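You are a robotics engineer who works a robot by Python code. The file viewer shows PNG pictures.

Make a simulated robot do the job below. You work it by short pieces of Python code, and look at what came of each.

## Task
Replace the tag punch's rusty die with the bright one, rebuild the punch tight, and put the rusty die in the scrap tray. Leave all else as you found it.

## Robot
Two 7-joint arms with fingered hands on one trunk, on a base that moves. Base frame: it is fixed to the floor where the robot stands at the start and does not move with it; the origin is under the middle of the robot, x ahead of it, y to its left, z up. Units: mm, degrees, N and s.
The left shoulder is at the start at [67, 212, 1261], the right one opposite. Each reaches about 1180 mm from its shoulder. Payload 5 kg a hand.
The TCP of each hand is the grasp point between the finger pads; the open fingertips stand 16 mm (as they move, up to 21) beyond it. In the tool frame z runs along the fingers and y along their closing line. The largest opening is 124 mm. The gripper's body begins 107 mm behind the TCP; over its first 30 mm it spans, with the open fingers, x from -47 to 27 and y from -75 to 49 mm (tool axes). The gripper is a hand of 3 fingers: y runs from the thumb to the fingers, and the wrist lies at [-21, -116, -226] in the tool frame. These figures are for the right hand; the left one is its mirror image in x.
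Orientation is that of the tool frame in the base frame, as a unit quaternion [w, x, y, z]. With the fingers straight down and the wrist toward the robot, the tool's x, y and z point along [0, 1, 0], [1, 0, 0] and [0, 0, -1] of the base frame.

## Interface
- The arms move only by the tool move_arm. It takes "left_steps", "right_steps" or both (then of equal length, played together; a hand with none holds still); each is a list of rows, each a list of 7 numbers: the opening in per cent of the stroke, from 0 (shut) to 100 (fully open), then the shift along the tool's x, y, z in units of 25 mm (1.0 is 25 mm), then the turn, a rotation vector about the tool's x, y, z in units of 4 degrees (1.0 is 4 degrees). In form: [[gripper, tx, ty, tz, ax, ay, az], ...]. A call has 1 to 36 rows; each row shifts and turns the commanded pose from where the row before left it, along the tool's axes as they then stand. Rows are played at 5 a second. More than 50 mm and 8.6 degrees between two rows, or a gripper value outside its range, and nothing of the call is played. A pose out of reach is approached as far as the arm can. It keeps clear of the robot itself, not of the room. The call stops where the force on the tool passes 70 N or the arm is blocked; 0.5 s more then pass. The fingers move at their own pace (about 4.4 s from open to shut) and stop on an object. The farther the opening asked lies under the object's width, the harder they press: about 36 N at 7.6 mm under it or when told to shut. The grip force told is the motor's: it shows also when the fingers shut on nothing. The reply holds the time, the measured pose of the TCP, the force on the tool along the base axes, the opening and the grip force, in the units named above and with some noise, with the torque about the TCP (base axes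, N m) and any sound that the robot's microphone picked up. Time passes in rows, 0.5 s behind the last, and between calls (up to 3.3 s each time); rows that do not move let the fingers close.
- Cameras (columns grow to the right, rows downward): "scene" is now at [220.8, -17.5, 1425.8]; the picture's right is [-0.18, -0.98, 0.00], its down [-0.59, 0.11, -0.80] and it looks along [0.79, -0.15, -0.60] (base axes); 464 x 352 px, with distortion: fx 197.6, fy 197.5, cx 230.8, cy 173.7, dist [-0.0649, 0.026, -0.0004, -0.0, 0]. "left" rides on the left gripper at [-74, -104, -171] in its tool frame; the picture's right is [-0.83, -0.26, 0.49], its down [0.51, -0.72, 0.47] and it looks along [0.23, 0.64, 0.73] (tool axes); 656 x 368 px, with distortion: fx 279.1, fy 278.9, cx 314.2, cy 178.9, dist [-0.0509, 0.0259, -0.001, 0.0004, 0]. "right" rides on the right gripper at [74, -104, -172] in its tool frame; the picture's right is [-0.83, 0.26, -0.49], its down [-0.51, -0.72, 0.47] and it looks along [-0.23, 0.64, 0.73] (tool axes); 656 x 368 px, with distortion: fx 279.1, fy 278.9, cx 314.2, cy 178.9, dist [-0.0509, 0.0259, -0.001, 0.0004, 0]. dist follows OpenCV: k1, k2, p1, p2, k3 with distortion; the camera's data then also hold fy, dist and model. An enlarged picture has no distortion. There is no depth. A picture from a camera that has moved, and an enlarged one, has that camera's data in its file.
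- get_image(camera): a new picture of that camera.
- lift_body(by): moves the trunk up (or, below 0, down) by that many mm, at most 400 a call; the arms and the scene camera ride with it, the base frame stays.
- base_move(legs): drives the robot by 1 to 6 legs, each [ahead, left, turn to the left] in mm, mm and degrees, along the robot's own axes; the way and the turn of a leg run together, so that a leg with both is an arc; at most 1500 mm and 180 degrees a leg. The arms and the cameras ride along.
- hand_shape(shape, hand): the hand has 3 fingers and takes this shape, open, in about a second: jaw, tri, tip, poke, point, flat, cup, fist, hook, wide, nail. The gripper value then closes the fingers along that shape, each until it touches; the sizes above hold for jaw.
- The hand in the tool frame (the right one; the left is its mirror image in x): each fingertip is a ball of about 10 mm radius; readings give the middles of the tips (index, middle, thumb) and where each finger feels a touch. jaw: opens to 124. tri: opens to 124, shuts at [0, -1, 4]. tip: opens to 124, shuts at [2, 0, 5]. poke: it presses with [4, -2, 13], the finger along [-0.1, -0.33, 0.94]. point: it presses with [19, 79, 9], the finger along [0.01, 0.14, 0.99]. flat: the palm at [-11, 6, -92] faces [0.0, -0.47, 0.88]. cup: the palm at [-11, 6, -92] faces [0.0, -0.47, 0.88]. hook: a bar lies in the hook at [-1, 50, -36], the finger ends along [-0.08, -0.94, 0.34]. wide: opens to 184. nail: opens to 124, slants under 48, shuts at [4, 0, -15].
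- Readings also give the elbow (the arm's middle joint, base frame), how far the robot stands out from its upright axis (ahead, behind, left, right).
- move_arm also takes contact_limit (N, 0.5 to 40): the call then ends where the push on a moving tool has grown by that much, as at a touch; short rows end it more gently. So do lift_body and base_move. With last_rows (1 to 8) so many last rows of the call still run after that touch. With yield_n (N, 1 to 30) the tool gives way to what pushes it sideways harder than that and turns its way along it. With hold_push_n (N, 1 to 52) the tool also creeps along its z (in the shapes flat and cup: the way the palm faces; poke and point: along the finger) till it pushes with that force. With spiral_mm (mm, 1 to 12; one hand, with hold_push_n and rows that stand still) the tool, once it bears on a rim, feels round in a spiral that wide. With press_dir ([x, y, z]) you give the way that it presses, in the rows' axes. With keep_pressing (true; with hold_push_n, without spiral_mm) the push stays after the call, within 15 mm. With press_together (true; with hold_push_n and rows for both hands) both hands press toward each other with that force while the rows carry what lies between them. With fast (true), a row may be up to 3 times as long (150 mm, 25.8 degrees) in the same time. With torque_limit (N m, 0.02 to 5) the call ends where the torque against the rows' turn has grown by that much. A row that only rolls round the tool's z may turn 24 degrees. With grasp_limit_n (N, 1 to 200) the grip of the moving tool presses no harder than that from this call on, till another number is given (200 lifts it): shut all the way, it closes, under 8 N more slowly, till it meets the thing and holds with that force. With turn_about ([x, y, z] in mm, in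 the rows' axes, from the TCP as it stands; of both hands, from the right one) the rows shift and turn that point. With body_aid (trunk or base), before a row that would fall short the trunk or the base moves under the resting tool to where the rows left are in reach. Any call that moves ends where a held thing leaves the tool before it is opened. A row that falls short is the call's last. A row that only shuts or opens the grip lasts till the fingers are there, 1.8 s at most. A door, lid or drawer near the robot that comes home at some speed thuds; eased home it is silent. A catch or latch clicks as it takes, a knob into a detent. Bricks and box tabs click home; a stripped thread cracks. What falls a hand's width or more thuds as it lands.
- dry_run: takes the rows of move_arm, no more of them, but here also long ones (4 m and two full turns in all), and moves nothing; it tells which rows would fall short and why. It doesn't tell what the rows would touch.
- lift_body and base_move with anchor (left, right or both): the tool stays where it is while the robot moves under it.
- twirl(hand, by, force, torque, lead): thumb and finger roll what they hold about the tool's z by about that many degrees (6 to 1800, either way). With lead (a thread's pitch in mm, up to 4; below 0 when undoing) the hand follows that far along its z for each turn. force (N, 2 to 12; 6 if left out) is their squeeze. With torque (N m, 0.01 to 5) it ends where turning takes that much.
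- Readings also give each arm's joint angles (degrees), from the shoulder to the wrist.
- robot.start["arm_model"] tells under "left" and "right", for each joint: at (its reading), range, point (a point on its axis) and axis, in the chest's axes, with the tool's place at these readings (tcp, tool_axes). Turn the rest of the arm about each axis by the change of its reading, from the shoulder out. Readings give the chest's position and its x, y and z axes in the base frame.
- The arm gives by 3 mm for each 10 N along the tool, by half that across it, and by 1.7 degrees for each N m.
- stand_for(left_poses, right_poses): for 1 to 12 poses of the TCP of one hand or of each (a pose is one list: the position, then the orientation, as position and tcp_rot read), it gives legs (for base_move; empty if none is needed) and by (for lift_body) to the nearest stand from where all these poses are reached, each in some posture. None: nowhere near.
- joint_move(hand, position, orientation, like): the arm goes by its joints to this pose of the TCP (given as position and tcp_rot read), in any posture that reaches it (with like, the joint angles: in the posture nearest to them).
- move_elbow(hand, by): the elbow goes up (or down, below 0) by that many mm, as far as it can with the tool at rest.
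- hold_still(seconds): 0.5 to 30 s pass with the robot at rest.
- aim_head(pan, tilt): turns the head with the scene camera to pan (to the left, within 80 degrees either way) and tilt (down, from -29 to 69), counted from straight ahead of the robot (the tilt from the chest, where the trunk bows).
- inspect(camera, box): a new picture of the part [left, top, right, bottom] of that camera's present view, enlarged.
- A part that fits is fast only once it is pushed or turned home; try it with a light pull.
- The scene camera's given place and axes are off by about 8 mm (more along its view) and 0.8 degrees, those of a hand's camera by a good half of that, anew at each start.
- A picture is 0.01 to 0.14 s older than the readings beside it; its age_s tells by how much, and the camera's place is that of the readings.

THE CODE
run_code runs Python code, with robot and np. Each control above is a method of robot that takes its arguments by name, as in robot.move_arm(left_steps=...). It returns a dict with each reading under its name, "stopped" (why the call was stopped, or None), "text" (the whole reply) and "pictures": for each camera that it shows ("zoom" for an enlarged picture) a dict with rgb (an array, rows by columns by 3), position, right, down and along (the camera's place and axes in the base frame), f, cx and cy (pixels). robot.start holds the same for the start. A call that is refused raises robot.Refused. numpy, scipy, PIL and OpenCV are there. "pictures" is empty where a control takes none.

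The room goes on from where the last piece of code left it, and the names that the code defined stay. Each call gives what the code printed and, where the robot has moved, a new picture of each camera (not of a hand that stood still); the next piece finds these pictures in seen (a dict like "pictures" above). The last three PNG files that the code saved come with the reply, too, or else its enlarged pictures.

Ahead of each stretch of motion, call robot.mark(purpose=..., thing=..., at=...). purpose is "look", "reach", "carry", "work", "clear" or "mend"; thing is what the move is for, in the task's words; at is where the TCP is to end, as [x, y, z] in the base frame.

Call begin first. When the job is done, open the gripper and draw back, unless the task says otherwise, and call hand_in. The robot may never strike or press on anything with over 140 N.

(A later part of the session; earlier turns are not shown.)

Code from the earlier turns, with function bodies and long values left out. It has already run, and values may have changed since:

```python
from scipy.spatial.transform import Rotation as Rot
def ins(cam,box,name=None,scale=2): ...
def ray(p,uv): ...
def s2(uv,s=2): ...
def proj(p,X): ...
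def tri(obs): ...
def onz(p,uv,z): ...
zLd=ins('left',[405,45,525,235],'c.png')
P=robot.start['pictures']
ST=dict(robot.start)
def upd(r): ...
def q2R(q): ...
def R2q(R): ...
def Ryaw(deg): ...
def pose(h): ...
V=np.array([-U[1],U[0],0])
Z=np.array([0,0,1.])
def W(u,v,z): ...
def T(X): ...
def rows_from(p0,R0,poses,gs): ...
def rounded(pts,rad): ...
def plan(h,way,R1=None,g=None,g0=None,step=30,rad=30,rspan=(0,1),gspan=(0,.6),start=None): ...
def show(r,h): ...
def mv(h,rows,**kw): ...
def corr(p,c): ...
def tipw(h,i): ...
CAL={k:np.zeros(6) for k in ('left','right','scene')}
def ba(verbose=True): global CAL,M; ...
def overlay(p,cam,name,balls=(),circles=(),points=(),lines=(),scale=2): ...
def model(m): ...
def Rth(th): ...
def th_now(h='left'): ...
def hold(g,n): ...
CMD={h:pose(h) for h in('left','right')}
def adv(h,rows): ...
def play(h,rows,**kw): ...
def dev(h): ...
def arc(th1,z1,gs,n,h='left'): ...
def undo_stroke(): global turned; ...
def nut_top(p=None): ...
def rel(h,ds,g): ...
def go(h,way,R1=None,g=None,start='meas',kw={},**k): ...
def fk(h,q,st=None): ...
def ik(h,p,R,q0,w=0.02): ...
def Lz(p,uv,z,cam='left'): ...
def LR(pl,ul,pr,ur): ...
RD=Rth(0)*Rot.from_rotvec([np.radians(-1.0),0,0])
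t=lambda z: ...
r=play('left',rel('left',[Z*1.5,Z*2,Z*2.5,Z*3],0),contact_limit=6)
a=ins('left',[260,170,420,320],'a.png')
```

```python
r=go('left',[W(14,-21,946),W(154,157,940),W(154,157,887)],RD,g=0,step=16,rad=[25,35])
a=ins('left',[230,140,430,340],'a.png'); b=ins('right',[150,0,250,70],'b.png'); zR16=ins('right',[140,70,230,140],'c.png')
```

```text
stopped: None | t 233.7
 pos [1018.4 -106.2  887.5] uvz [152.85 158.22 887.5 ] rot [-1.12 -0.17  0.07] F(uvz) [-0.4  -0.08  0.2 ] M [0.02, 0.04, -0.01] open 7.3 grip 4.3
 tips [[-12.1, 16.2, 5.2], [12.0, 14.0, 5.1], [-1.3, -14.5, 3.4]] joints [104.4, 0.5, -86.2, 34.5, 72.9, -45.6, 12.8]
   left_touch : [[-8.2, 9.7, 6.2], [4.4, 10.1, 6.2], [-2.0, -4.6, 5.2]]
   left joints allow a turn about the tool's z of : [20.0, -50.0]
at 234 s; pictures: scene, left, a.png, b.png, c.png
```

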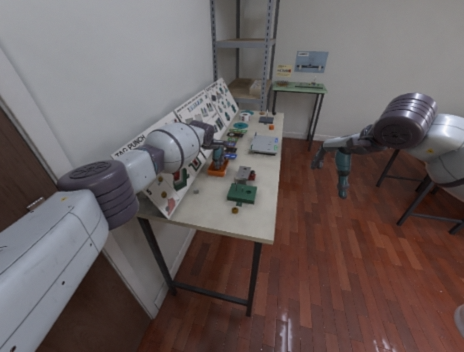

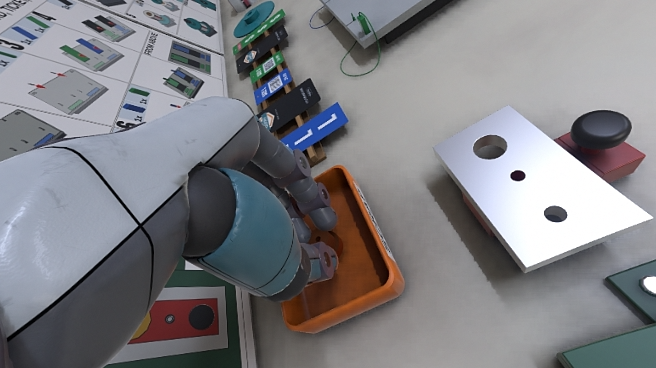

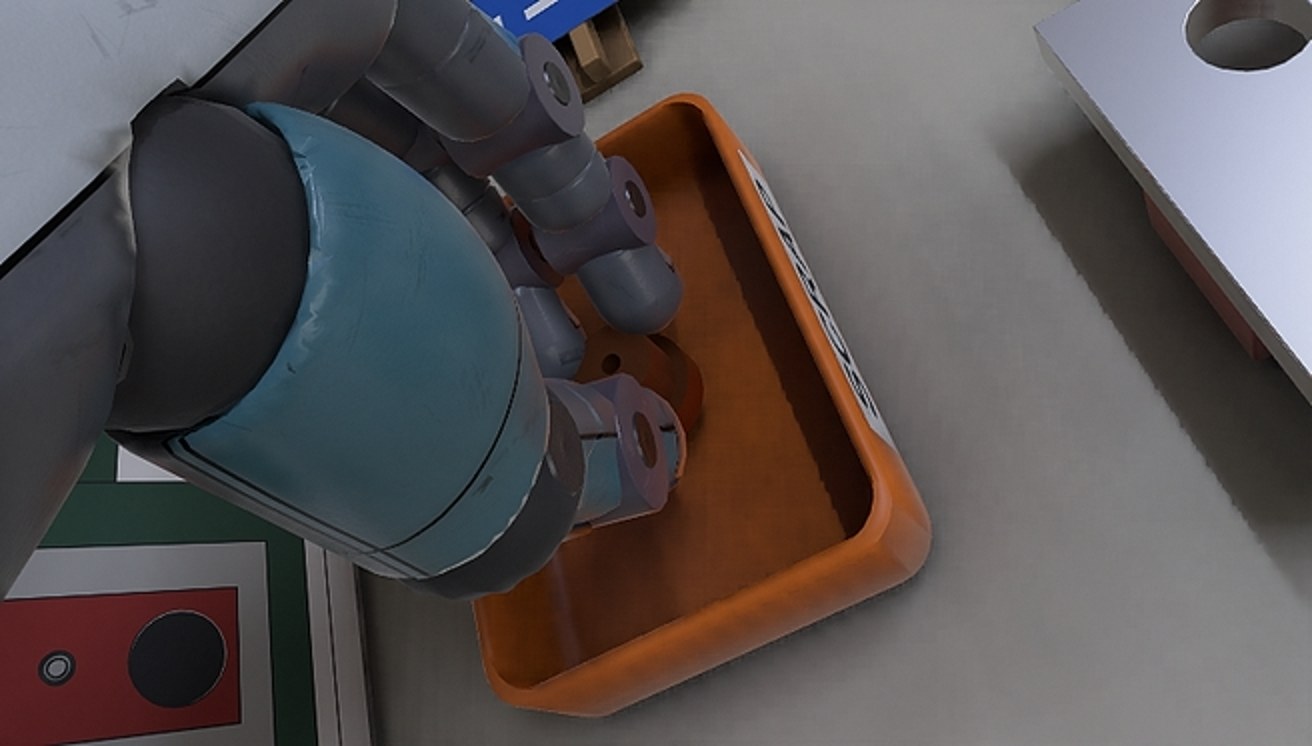

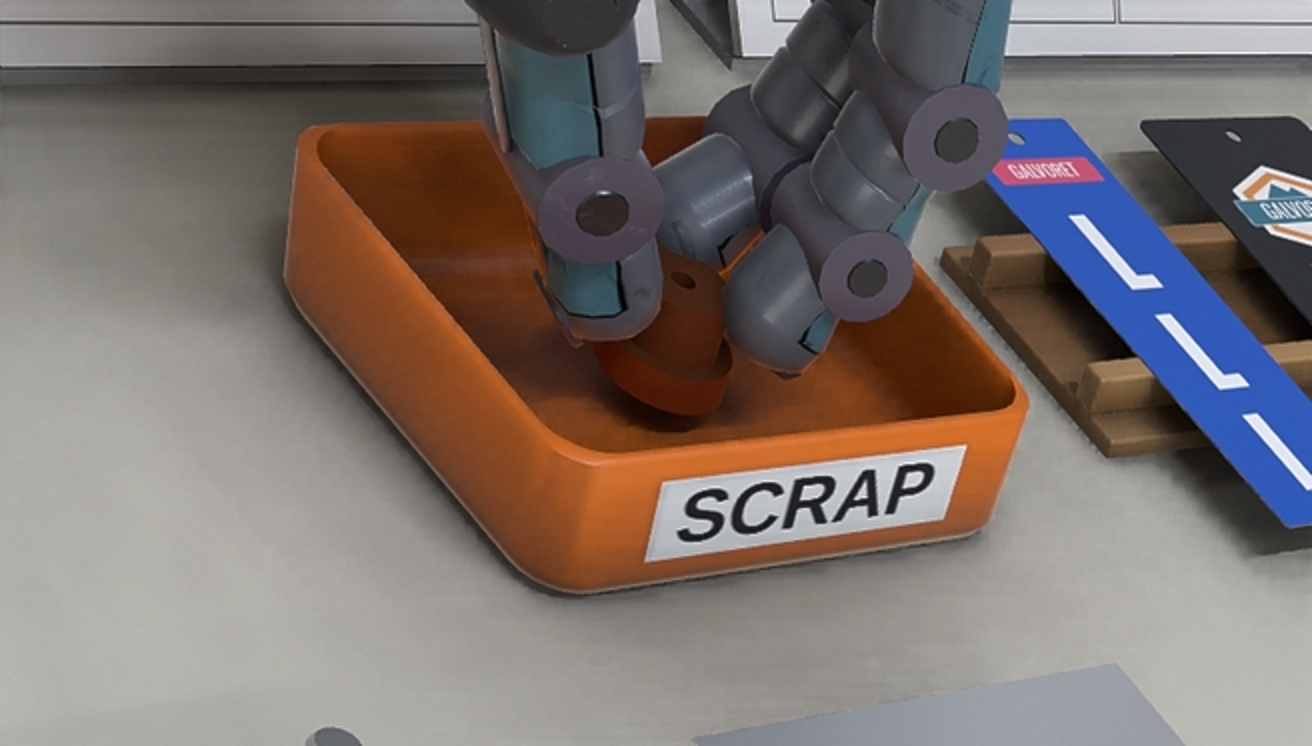

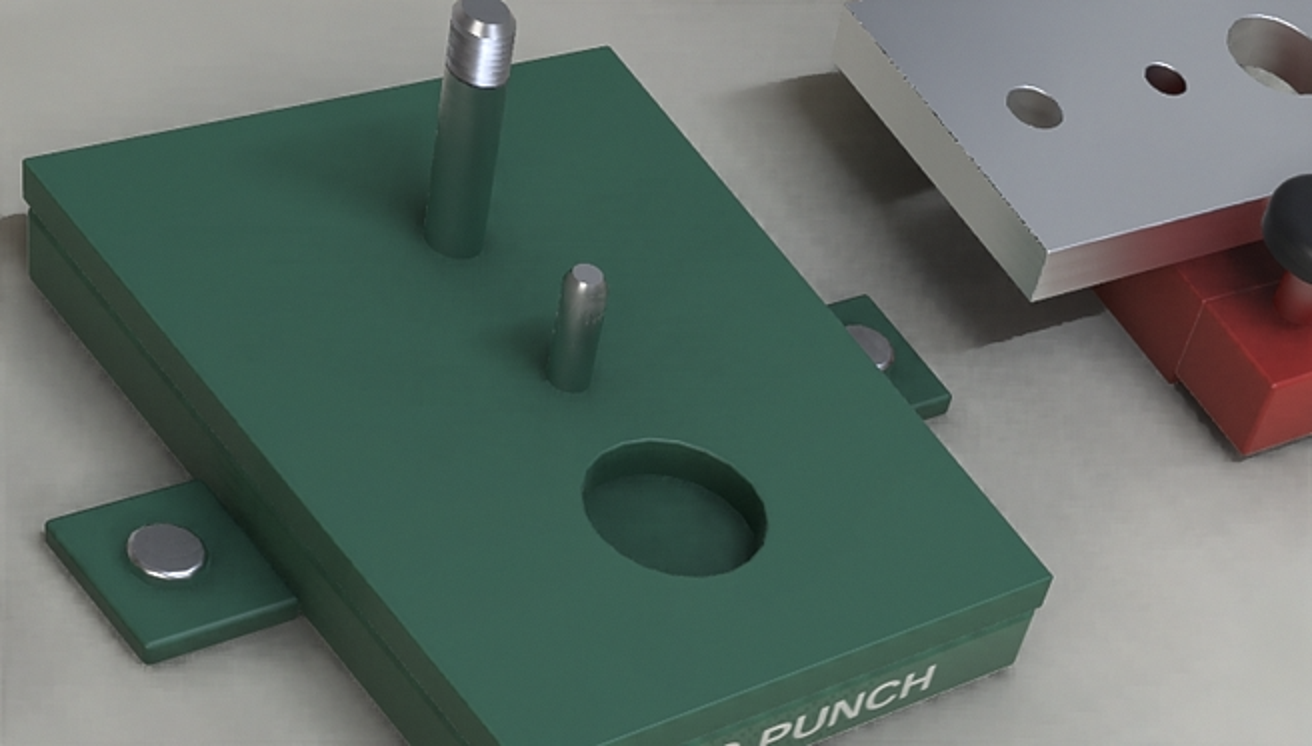

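```python
zL16=ins('left',[420,90,656,290],'c.png')
r=play('left',rel('left',[-Z*2.5]*2+[-Z*1.2]*7,0),contact_limit=2); show(r,'left')
robot.mark(purpose='clear',thing='rusty die',at=list(W(153,158,915)))
r=play('left',hold(26,1)); show(r,'left')
a=ins('left',[230,140,430,340],'a.png'); b=ins('right',[150,0,250,70],'b.png')
print('elbow',T(ST['left_elbow']))
for th in (0,-20,-40,20,40):
  for q0 in (ST['left_joint angles'],[85,10,-50,75,30,-80,30]):
    q=np.array(q0,float)
    for s in np.linspace(0.1,1,10) if q0[2]<-60 else [1]:
        q,e=ik('left',W(153,158,915)*(1-s)+s*W(-27,205.6,872),Rth(th*s),q)
    pts_=fk('left',q)[2]; print(th,q,round(e,2),'elbow',T(pts_[3]),'wrist',T(pts_[5]))
qS=corr(P['scene'],CAL['scene'])
for uv in [(45,212),(58,220),(20,257)]:
    o,d=ray(qS,uv)
    print('handle',[T(o+d*((v-T(o)[1])/(d@V))) for v in (470,420)])
```

```text
stopped: stopped in row 7 (left hand): the force on the tool changed by as much as was asked; the commanded pose now lies on the row's line, as far along as the tool got | t 235.5
 pos [1018.2 -106.5  879.8] uvz [152.8  157.87 879.8 ] rot [-1.12 -0.17  0.07] F(uvz) [ 0.22 -0.01  0.2 ] M [0.0, -0.02, 0.0] open 6.8 grip 4.9
 tips [[-12.2, 14.7, 5.2], [11.8, 12.9, 4.7], [0.0, -14.8, 4.2]] joints [103.8, 0.1, -85.9, 33.6, 72.8, -45.2, 12.1]
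   left_touch : [[-8.4, 9.0, 6.1], [5.0, 9.5, 6.1], [0.2, -5.1, 4.7]]
   left joints allow a turn about the tool's z of : [10.0, -50.0]
   stopped in row 7 (left hand) : the force on the tool changed by as much as was asked; the commanded pose now lies on the row's line, as far along as the tool got
stopped: None | t 236.9
 pos [1018.3 -106.5  879.4] uvz [152.89 157.91 879.4 ] rot [-1.12 -0.17  0.07] F(uvz) [-0.79  0.51 -0.3 ] M [0.01, -0.02, 0.0] open 32.7 grip 0.0
 tips [[-12.6, 25.3, 5.4], [11.9, 25.4, 4.7], [0.5, -26.9, 3.8]] joints [103.8, 0.1, -85.9, 33.5, 72.8, -45.1, 12.1]
   left_mean force : [0.06, 0.18, 0.57]
   right_mean force : [-0.06, 0.2, 0.07]
   left joints allow a turn about the tool's z of : [10.0, -50.0]
elbow [-401.33  211.62 1165.8 ]
0 [103.11  29.   -90.73  81.94  58.21 -50.57  38.01] 0.0 elbow [-542.53  405.46 1165.8 ] wrist [-142.79  226.92 1097.52]
0 [ 77.32  20.03 -48.13  81.94  38.41 -71.    17.49] 0.0 elbow [-561.79  328.37  995.08] wrist [-142.8   226.94 1097.51]
-20 [103.87  26.8  -92.33  83.87  47.3  -61.53  63.96] 0.0 elbow [-527.94  393.64 1168.98] wrist [-143.09  186.   1097.51]
-20 [ 76.3   17.49 -48.36  83.86  24.49 -78.97  38.85] 0.0 elbow [-553.41  309.53  984.73] wrist [-143.1   186.03 1097.52]
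-40 [104.47  22.97 -93.35  82.47  43.64 -74.26  83.72] 0.0 elbow [-504.56  371.52 1170.79] wrist [-129.38  147.46 1097.51]
-40 [ 76.2   13.44 -48.34  82.47  13.55 -89.24  56.56] 0.0 elbow [-534.85  281.71  979.53] wrist [-129.39  147.49 1097.52]
20 [101.19  29.04 -86.78  76.83  76.14 -46.63   4.22] 0.0 elbow [-545.34  404.55 1154.01] wrist [-128.52  265.27 1097.51]
20 [ 78.09  19.57 -45.42  76.83  52.67 -69.15  -8.38] 0.01 elbow [-556.33  328.02 1000.65] wrist [-128.52  265.27 1097.5 ]
40 [ 97.89  26.37 -79.34  68.81  91.86 -53.47 -29.8 ] 0.0 elbow [-534.25  387.62 1131.71] wrist [-101.99  296.42 1097.49]
40 [ 79.    15.97 -40.11  68.81  62.97 -75.01 -35.11] 0.01 elbow [-535.04  308.41 1004.4 ] wrist [-102.    296.42 1097.49]
handle [array([-399.63,  470.  , 1047.71]), array([-418.88,  420.  , 1081.24])]
handle [array([-388.07,  470.  , 1002.01]), array([-408.33,  420.  , 1039.54])]
handle [array([-496.65,  470.  ,  988.47]), array([-507.41,  420.  , 1027.18])]
at 237 s; pictures: scene, left, c.png, a.png, b.png
```

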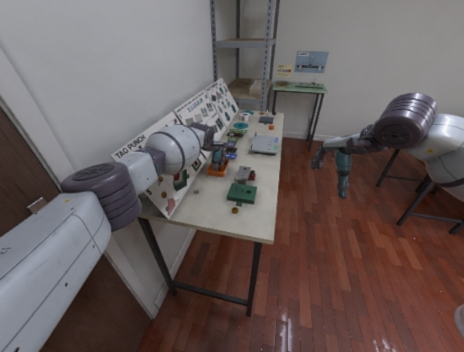

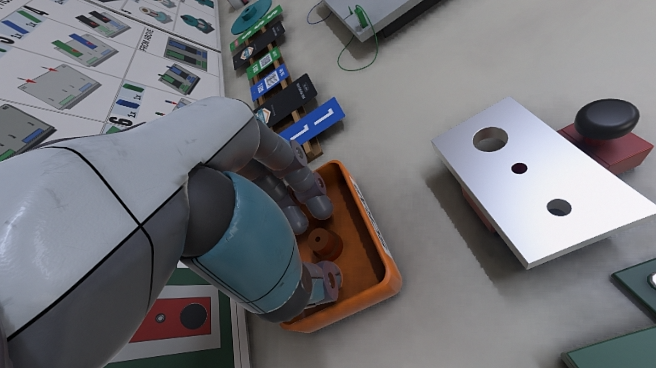

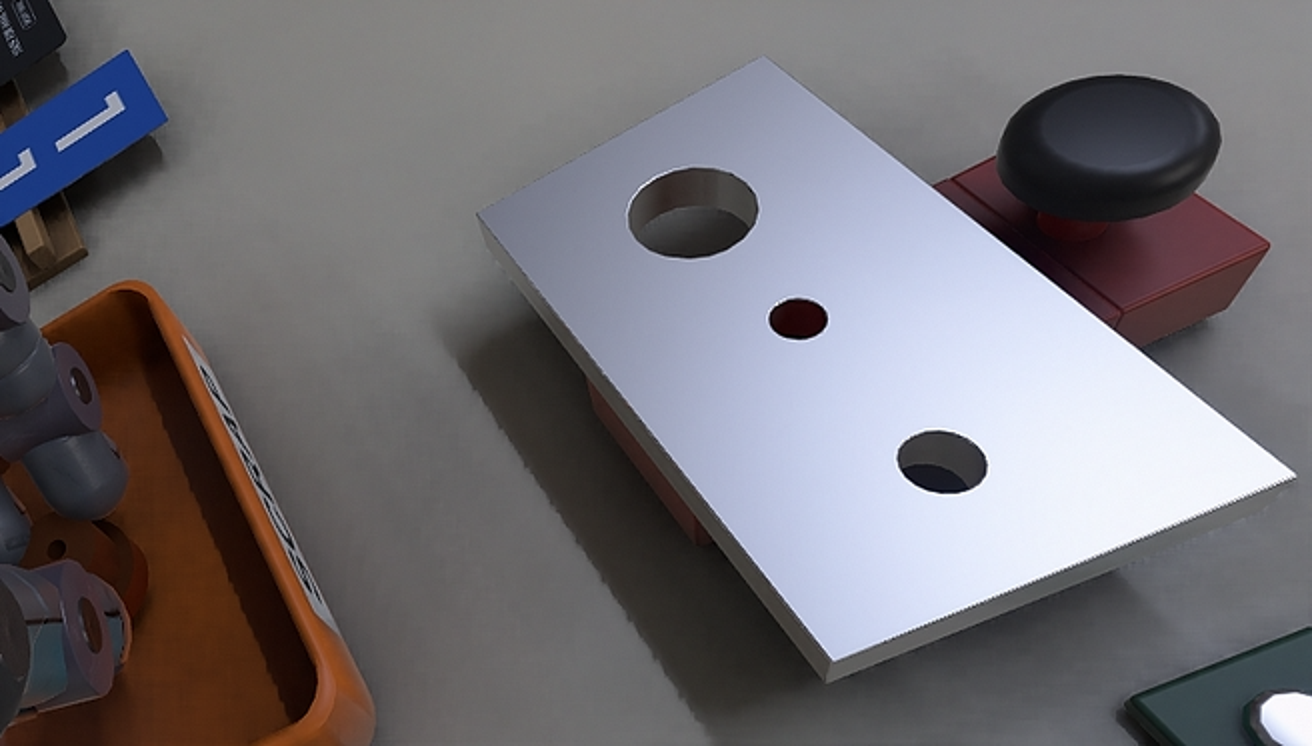

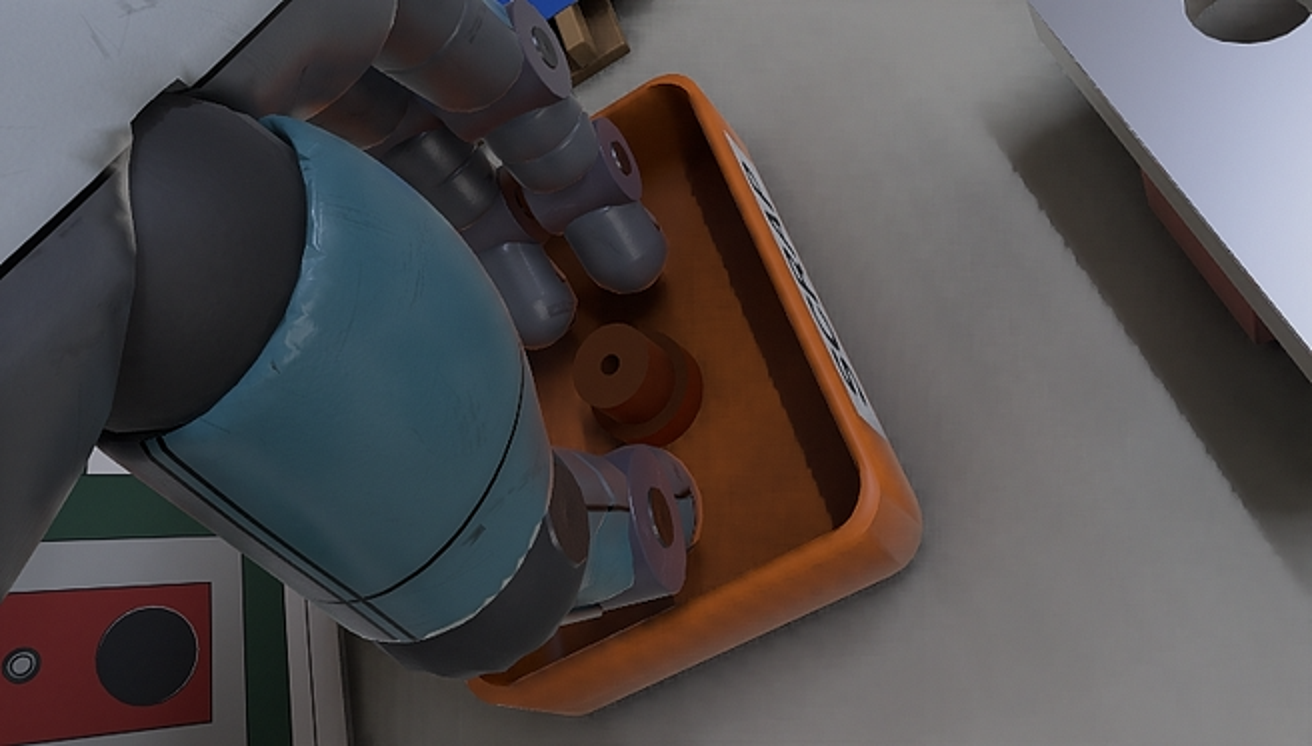

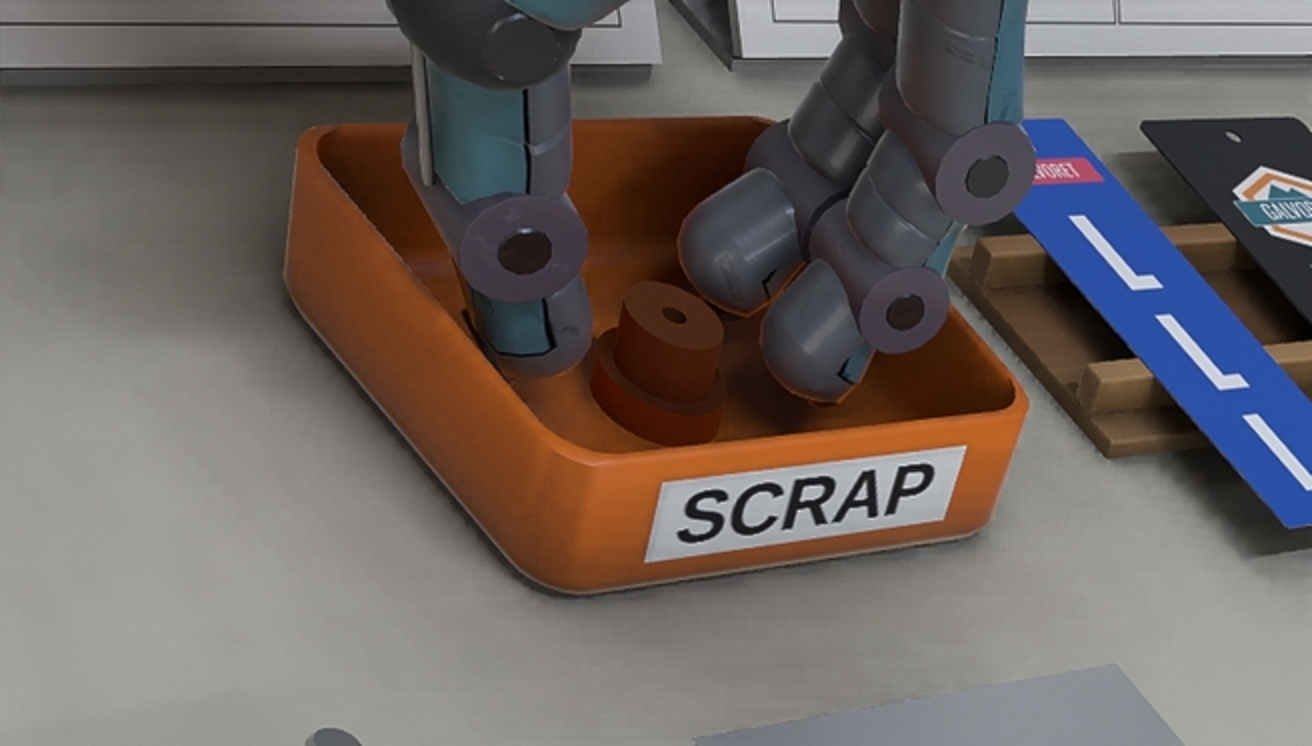

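```python
def Rtilt(th,tx=-2.0): return Rth(th)*Rot.from_rotvec([np.radians(tx),0,0])
robot.mark(purpose='reach',thing='bright die',at=list(W(-27.5,205,870)))
r=go('left',[W(153,158,922),W(75,178,920)],Rtilt(-6),g=26,step=20,rad=20); print('elbow',T(ST['left_elbow']))
r=upd(robot.move_elbow(hand='left',by=float(1035-ST['left_elbow'][2]))); show(r,'left'); print('elbow',T(ST['left_elbow']))
q=np.array(ST['left_joint angles'])
for s in np.linspace(.1,1,10): q,e=ik('left',pose('left')[0]*(1-s)+s*W(-27.5,205,890),Rtilt(-6-6*s),q)
print(q,T(fk('left',q)[2][3]))
```

```text
stopped: None | t 239.1
 pos [955.9 -54.2 922.1] uvz [ 74.23 178.94 922.1 ] rot [-2.22  0.49 -5.94] F(uvz) [-0.03  0.54 -0.1 ] M [0.0, 0.0, 0.0] open 32.7 grip 0.1
 tips [[-12.6, 25.3, 5.4], [11.9, 25.4, 4.7], [0.5, -26.9, 3.8]] joints [107.0, 16.5, -90.3, 65.3, 59.5, -51.7, 39.7]
   left joints allow a turn about the tool's z of : [70.0, -90.0]
elbow [-465.63  334.12 1192.4 ]
stopped: None | t 241.0
 pos [956.1 -54.6 921.6] uvz [ 74.58 178.66 921.6 ] rot [-1.94  0.26 -6.1 ] F(uvz) [-0.56 -0.7  -1.4 ] M [0.0, 0.0, 0.01] open 32.7 grip 0.0
 tips [[-12.6, 25.3, 5.4], [11.9, 25.4, 4.7], [0.5, -26.9, 3.8]] joints [84.4, 7.0, -44.4, 65.1, 30.3, -70.3, 18.5]
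elbow [-473.99  252.66 1035.2 ]
[ 74.21  17.01 -43.17  85.83  26.11 -77.25  28.25] [-560.36  304.26  971.98]
at 241 s; pictures: scene, left
```

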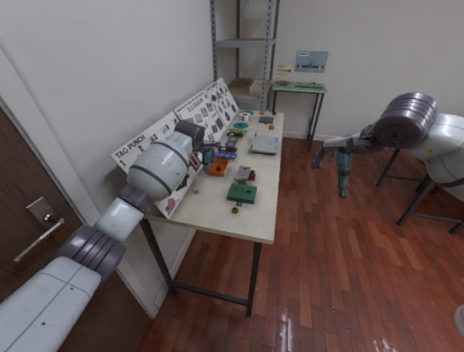

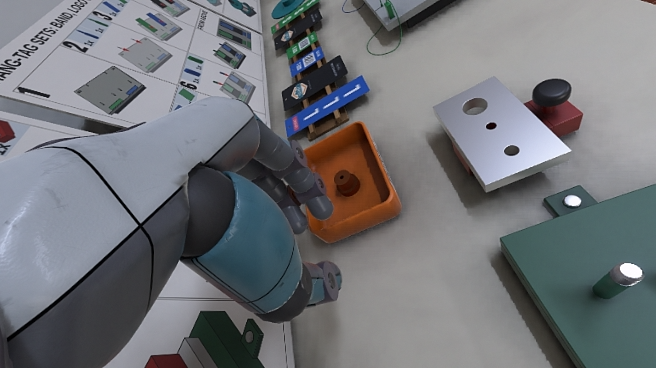

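```python
r=go('left',[W(-27.5,205,915),W(-27.5,205,888)],Rtilt(-10),g=26,step=16,rad=25); print('elbow',T(ST['left_elbow']))
a=ins('left',[260,170,420,320],'a.png'); b=ins('right',[50,0,140,50],'b.png')
```

```text
stopped: None | t 243.7
 pos [874.2  11.  886.7] uvz [-27.37 203.5  886.7 ] rot [-1.91  0.01 -9.88] F(uvz) [-0.54 -0.25 -0.1 ] M [-0.01, 0.04, 0.0] open 32.7 grip 0.1
 tips [[-12.6, 25.3, 5.4], [11.9, 25.4, 4.7], [0.5, -26.9, 3.8]] joints [73.9, 16.9, -42.7, 85.3, 27.3, -76.2, 25.7]
   left joints allow a turn about the tool's z of : [120.0, -110.0]
elbow [-563.86  306.74  969.4 ]
at 244 s; pictures: scene, left, a.png, b.png
```

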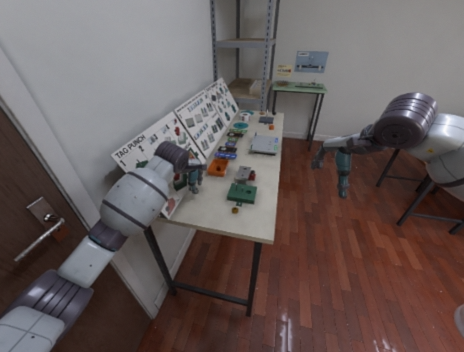

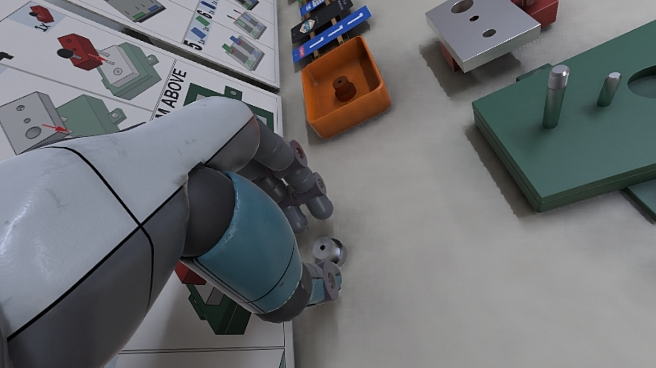

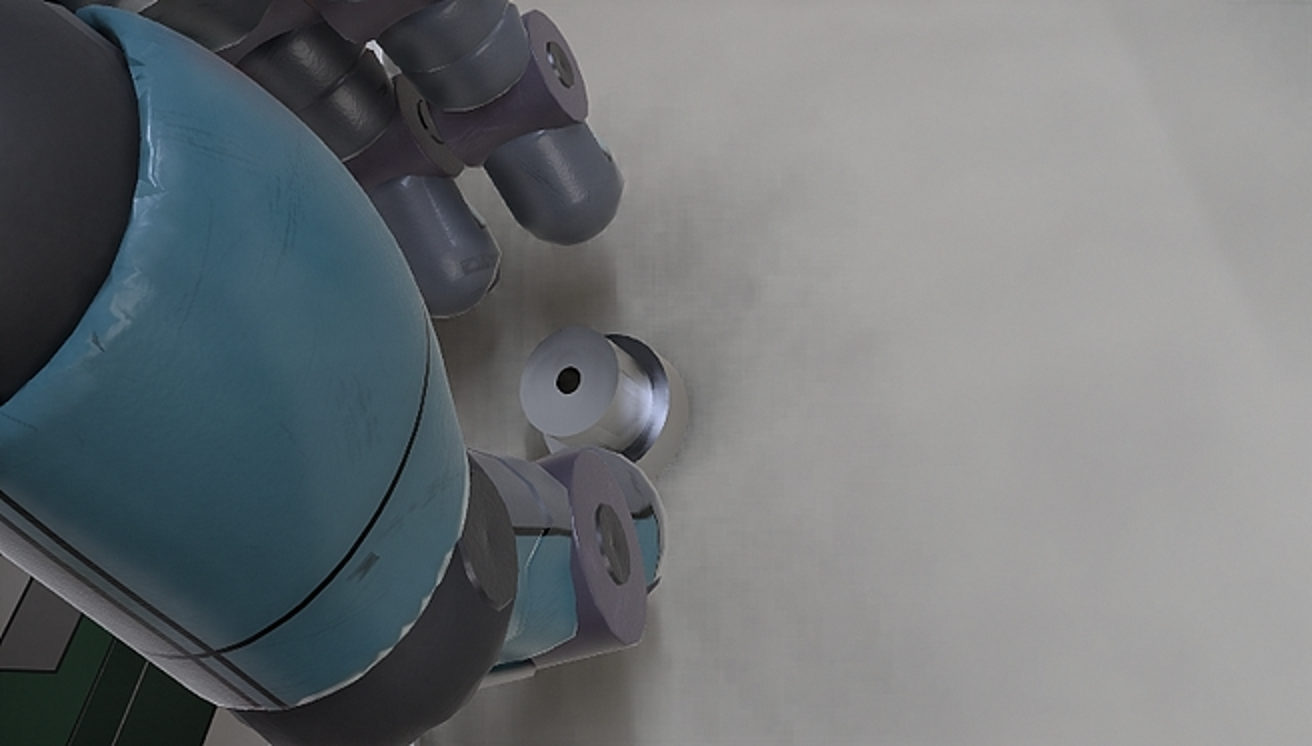

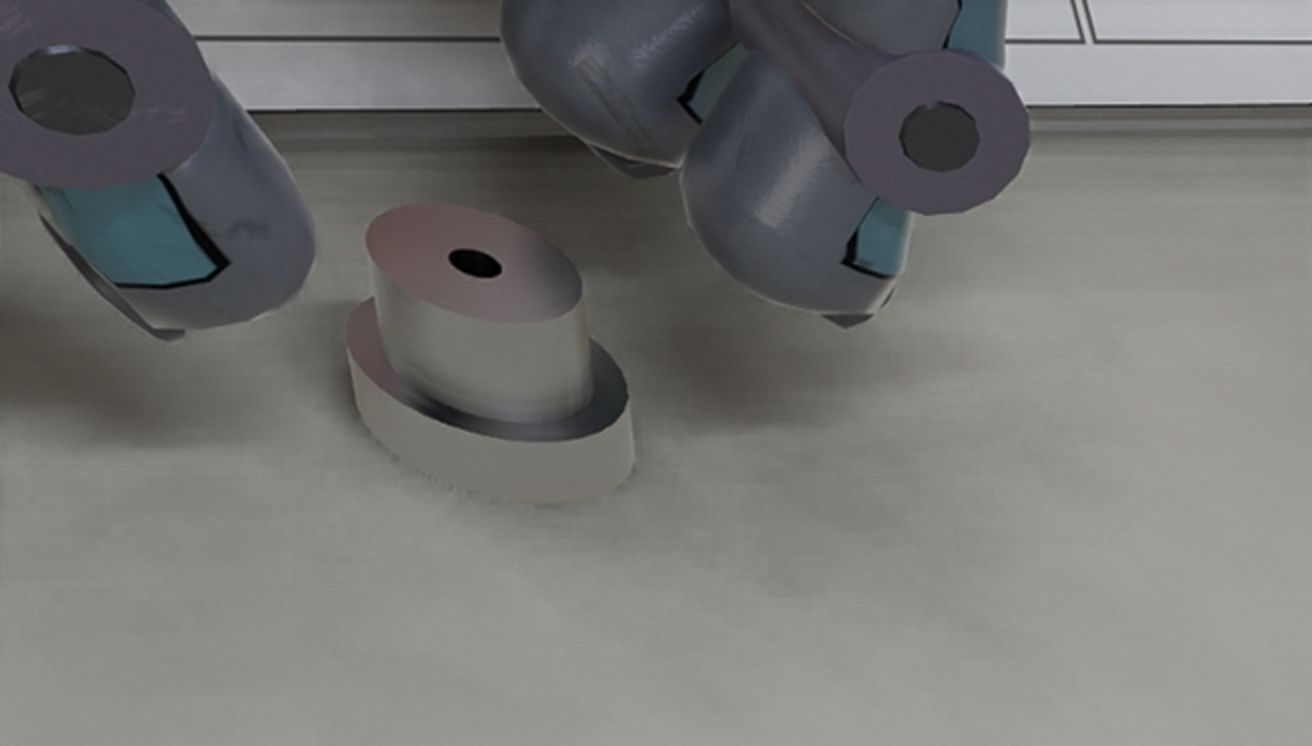

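```python
zL17=a
print(LR(a,(568,380),b,(475,263)))
dp=Lz(a,(568,380),870.5); print(dp)
CMD['left']=pose('left'); Rg=Rtilt(-10)
tg=W(dp[0],dp[1],872.3)-Rth(-10).apply([0,2.6,0])
r=play('left',plan('left',[tg+[0,0,8],tg],Rg,g=24,step=4,start=CMD['left']),contact_limit=3); show(r,'left')
a=ins('left',[260,170,420,320],'a.png'); b=ins('right',[50,0,140,50],'b.png')
def intool(p,uv,zt,h='left',st=None):
    P_,R_=st or pose(h); o,d=ray(corr(p,CAL[h]),s2(uv)); o=R_.inv().apply(o-P_); d=R_.inv().apply(d); return o+d*(zt-o[2])/d[2]
```

```text
(array([-27.11, 203.42, 869.83]), [0.0, 0.0])
[-27.47 203.09 870.5 ]
stopped: None | t 245.2
 pos [873.4   9.6 872.3] uvz [-27.5  201.89 872.3 ] rot [-1.91  0.01 -9.88] F(uvz) [ 0.66 -0.24  0.2 ] M [0.0, 0.01, -0.01] open 31.4 grip 0.0
 tips [[-12.3, 26.0, 5.8], [12.9, 25.4, 4.6], [0.4, -26.2, 3.2]] joints [73.0, 16.8, -43.0, 84.9, 26.7, -75.1, 25.7]
   left joints allow a turn about the tool's z of : [120.0, -120.0]
at 245 s; pictures: scene, left, a.png, b.png
```

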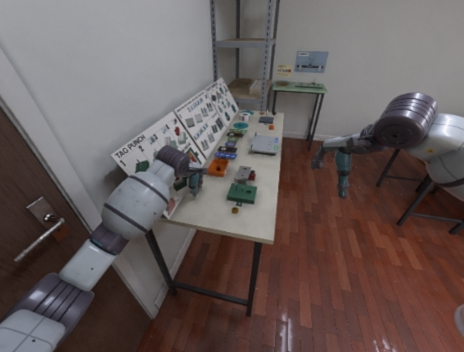

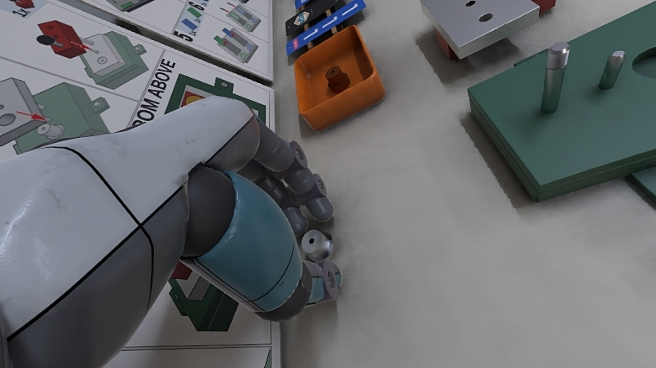

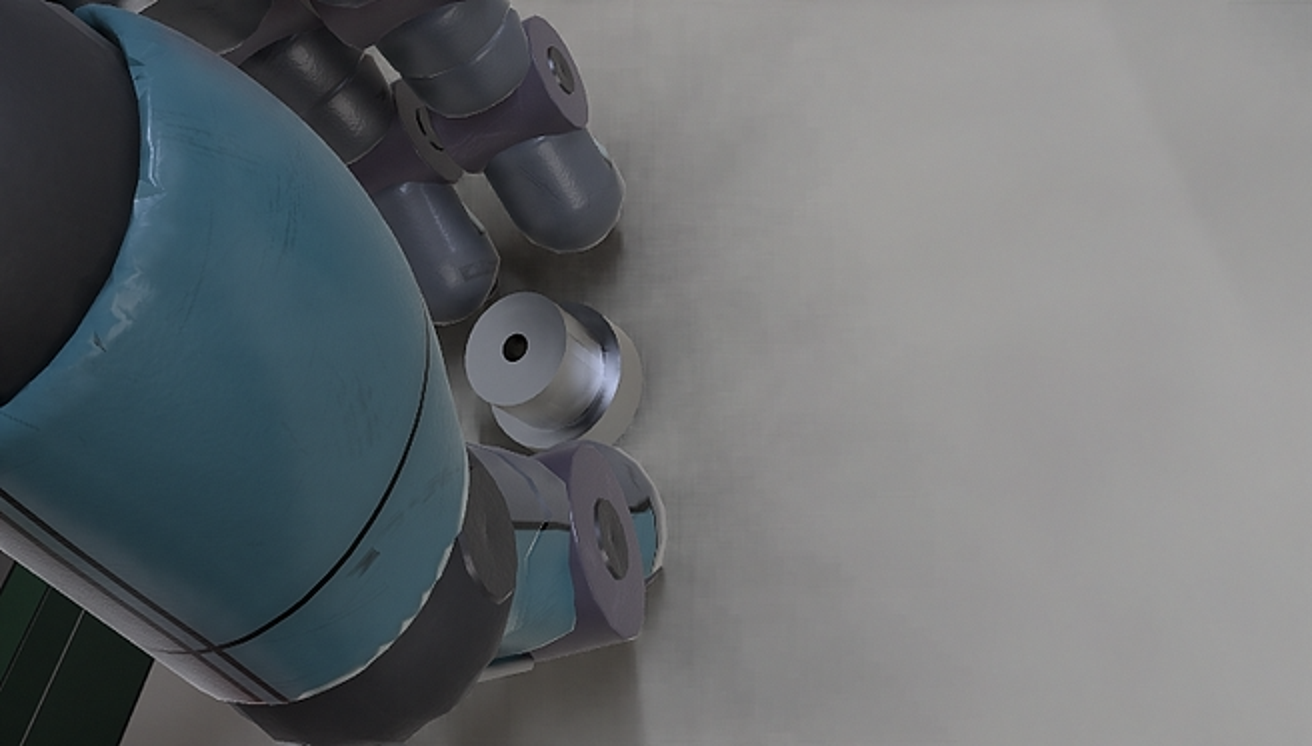

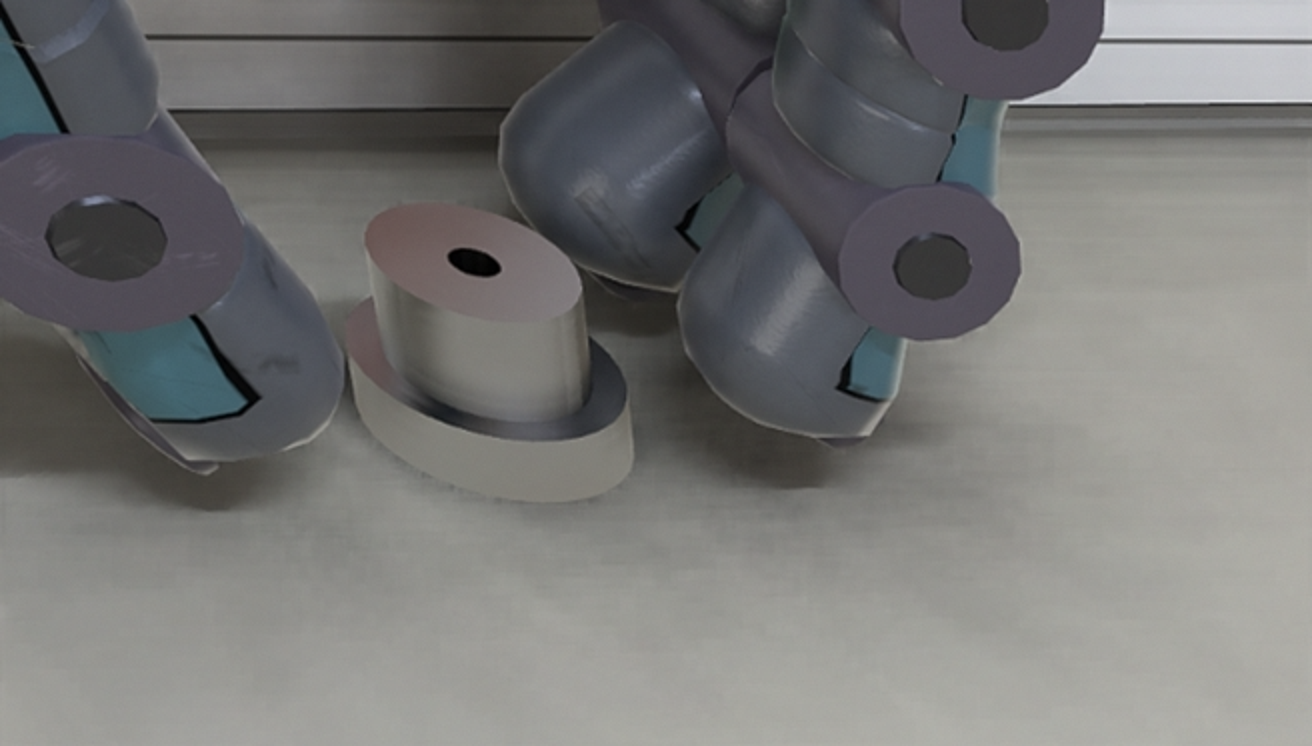

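```python
e=intool(a,(515,348),2.0); print(e, 'rusty was',intool(a,(542,338),5.5))
dx=float(np.clip(e[0]-(-0.5),-3,3)); dy=float(np.clip(e[1]-2.5,-3,3)); print(dx,dy)
r=play('left',[[22,dx/25,dy/25,0,0,0,0],[20,0,0,0,0,0,0]]+hold(0,3),grasp_limit_n=7); show(r,'left')
a=ins('left',[260,170,420,320],'a.png'); b=ins('right',[50,0,140,50],'b.png')
```

```text
[3.78 1.17 2.  ] rusty was [0.49 2.45 5.5 ]
3.0 -1.3327947111723972
stopped: None | t 247.6
 pos [872.5  14.4 872.3] uvz [-30.34 205.86 872.3 ] rot [ -1.97   0.1  -10.3 ] F(uvz) [1.12 0.19 1.5 ] M [-0.01, 0.0, -0.05] open 9.7 grip 5.8
 tips [[-12.1, 12.3, 5.0], [12.2, 14.5, 5.5], [-0.3, -16.3, 3.1]] joints [72.7, 17.1, -42.8, 85.5, 26.4, -75.3, 26.1]
   left_mean force : [-0.13, 0.08, 0.37]
   left_touch : [[-6.5, 6.2, 4.9], [6.2, 10.4, 13.2], [-0.5, -6.8, 4.0]]
   right_mean force : [-0.06, -0.03, 0.06]
   left joints allow a turn about the tool's z of : [120.0, -120.0]
at 248 s; pictures: scene, left, a.png, b.png
```

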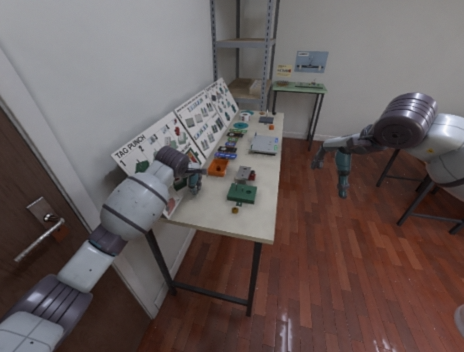

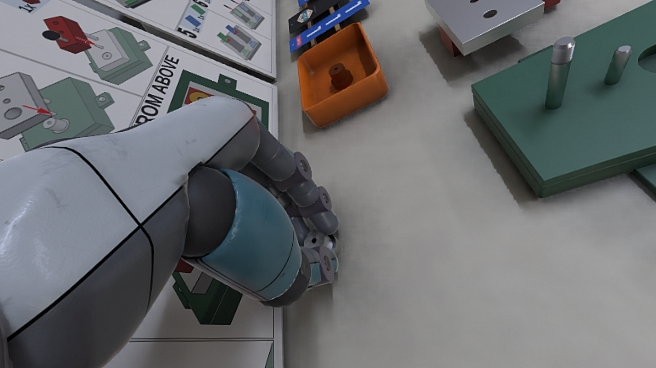

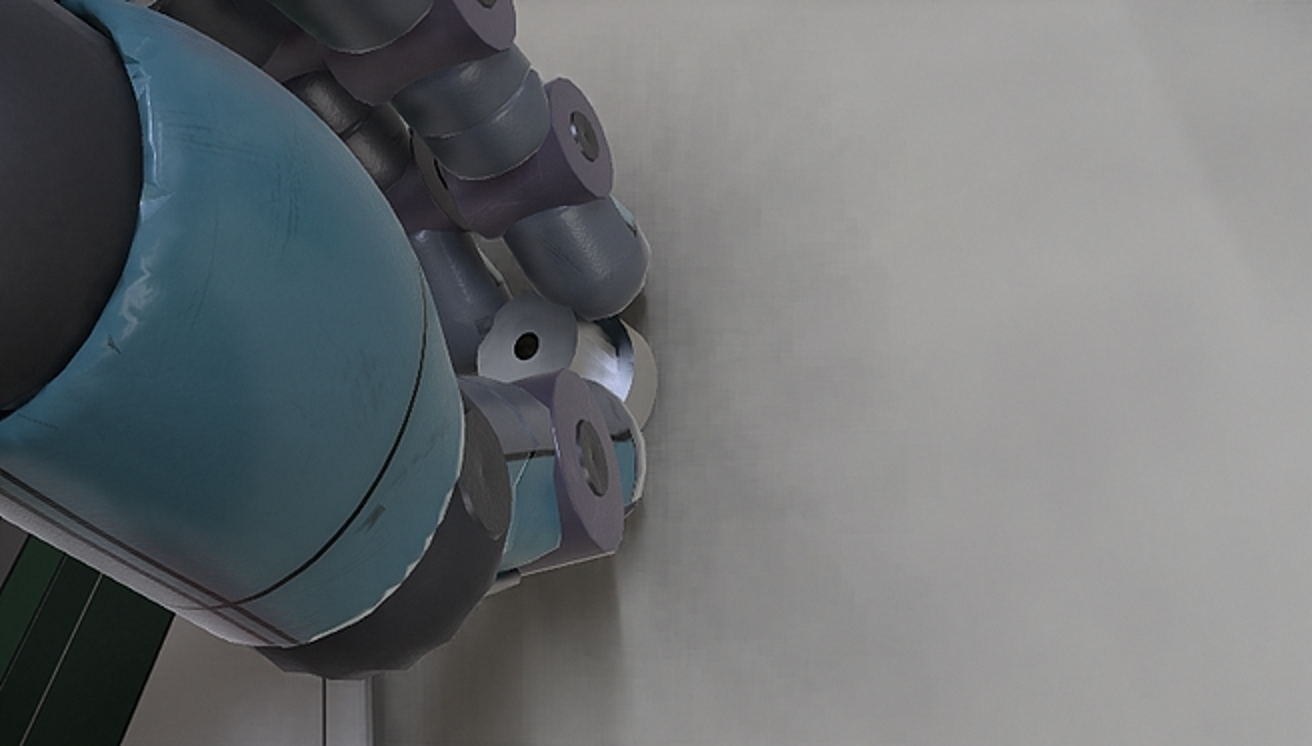

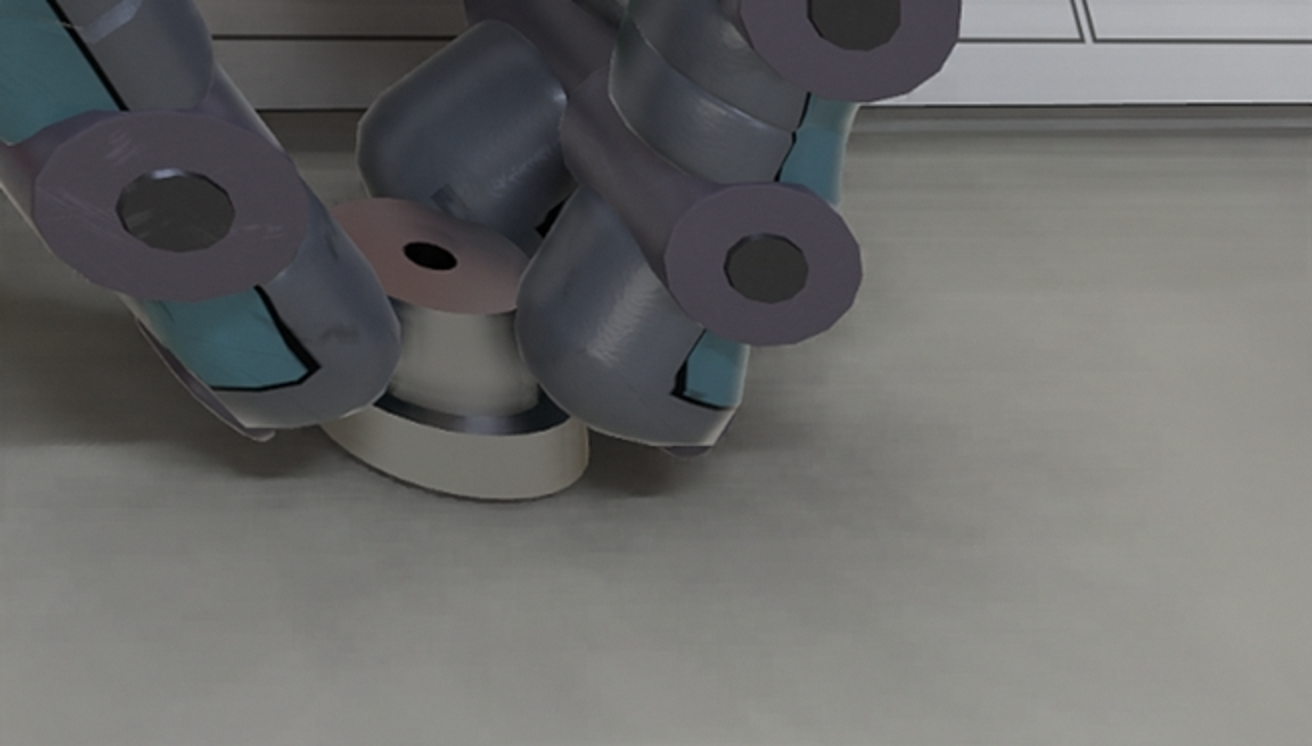

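```python
zLb0=a
robot.mark(purpose='carry',thing='bright die',at=list(W(2,-21,890)))
r=play('left',rel('left',[Z*1.5,Z*2.5,Z*3,Z*3],0)); show(r,'left')
a=ins('left',[260,170,420,320],'a.png'); b=ins('right',[50,0,140,50],'b.png')
```

```text
stopped: None | t 248.9
 pos [871.6  14.4 880.9] uvz [-31.16 205.48 880.9 ] rot [ -1.97   0.1  -10.3 ] F(uvz) [1.04 0.37 0.1 ] M [0.02, 0.02, -0.03] open 7.5 grip 7.5
 tips [[-12.4, 12.5, 4.3], [12.9, 12.8, 4.1], [-1.1, -15.3, 3.0]] joints [73.4, 17.5, -43.2, 85.9, 27.1, -75.9, 26.6]
   left_touch : [[-7.1, 6.6, 4.7], [6.5, 6.4, 4.0], [0.4, -6.8, 4.3]]
   left joints allow a turn about the tool's z of : [120.0, -110.0]
at 249 s; pictures: scene, left, a.png, b.png
```

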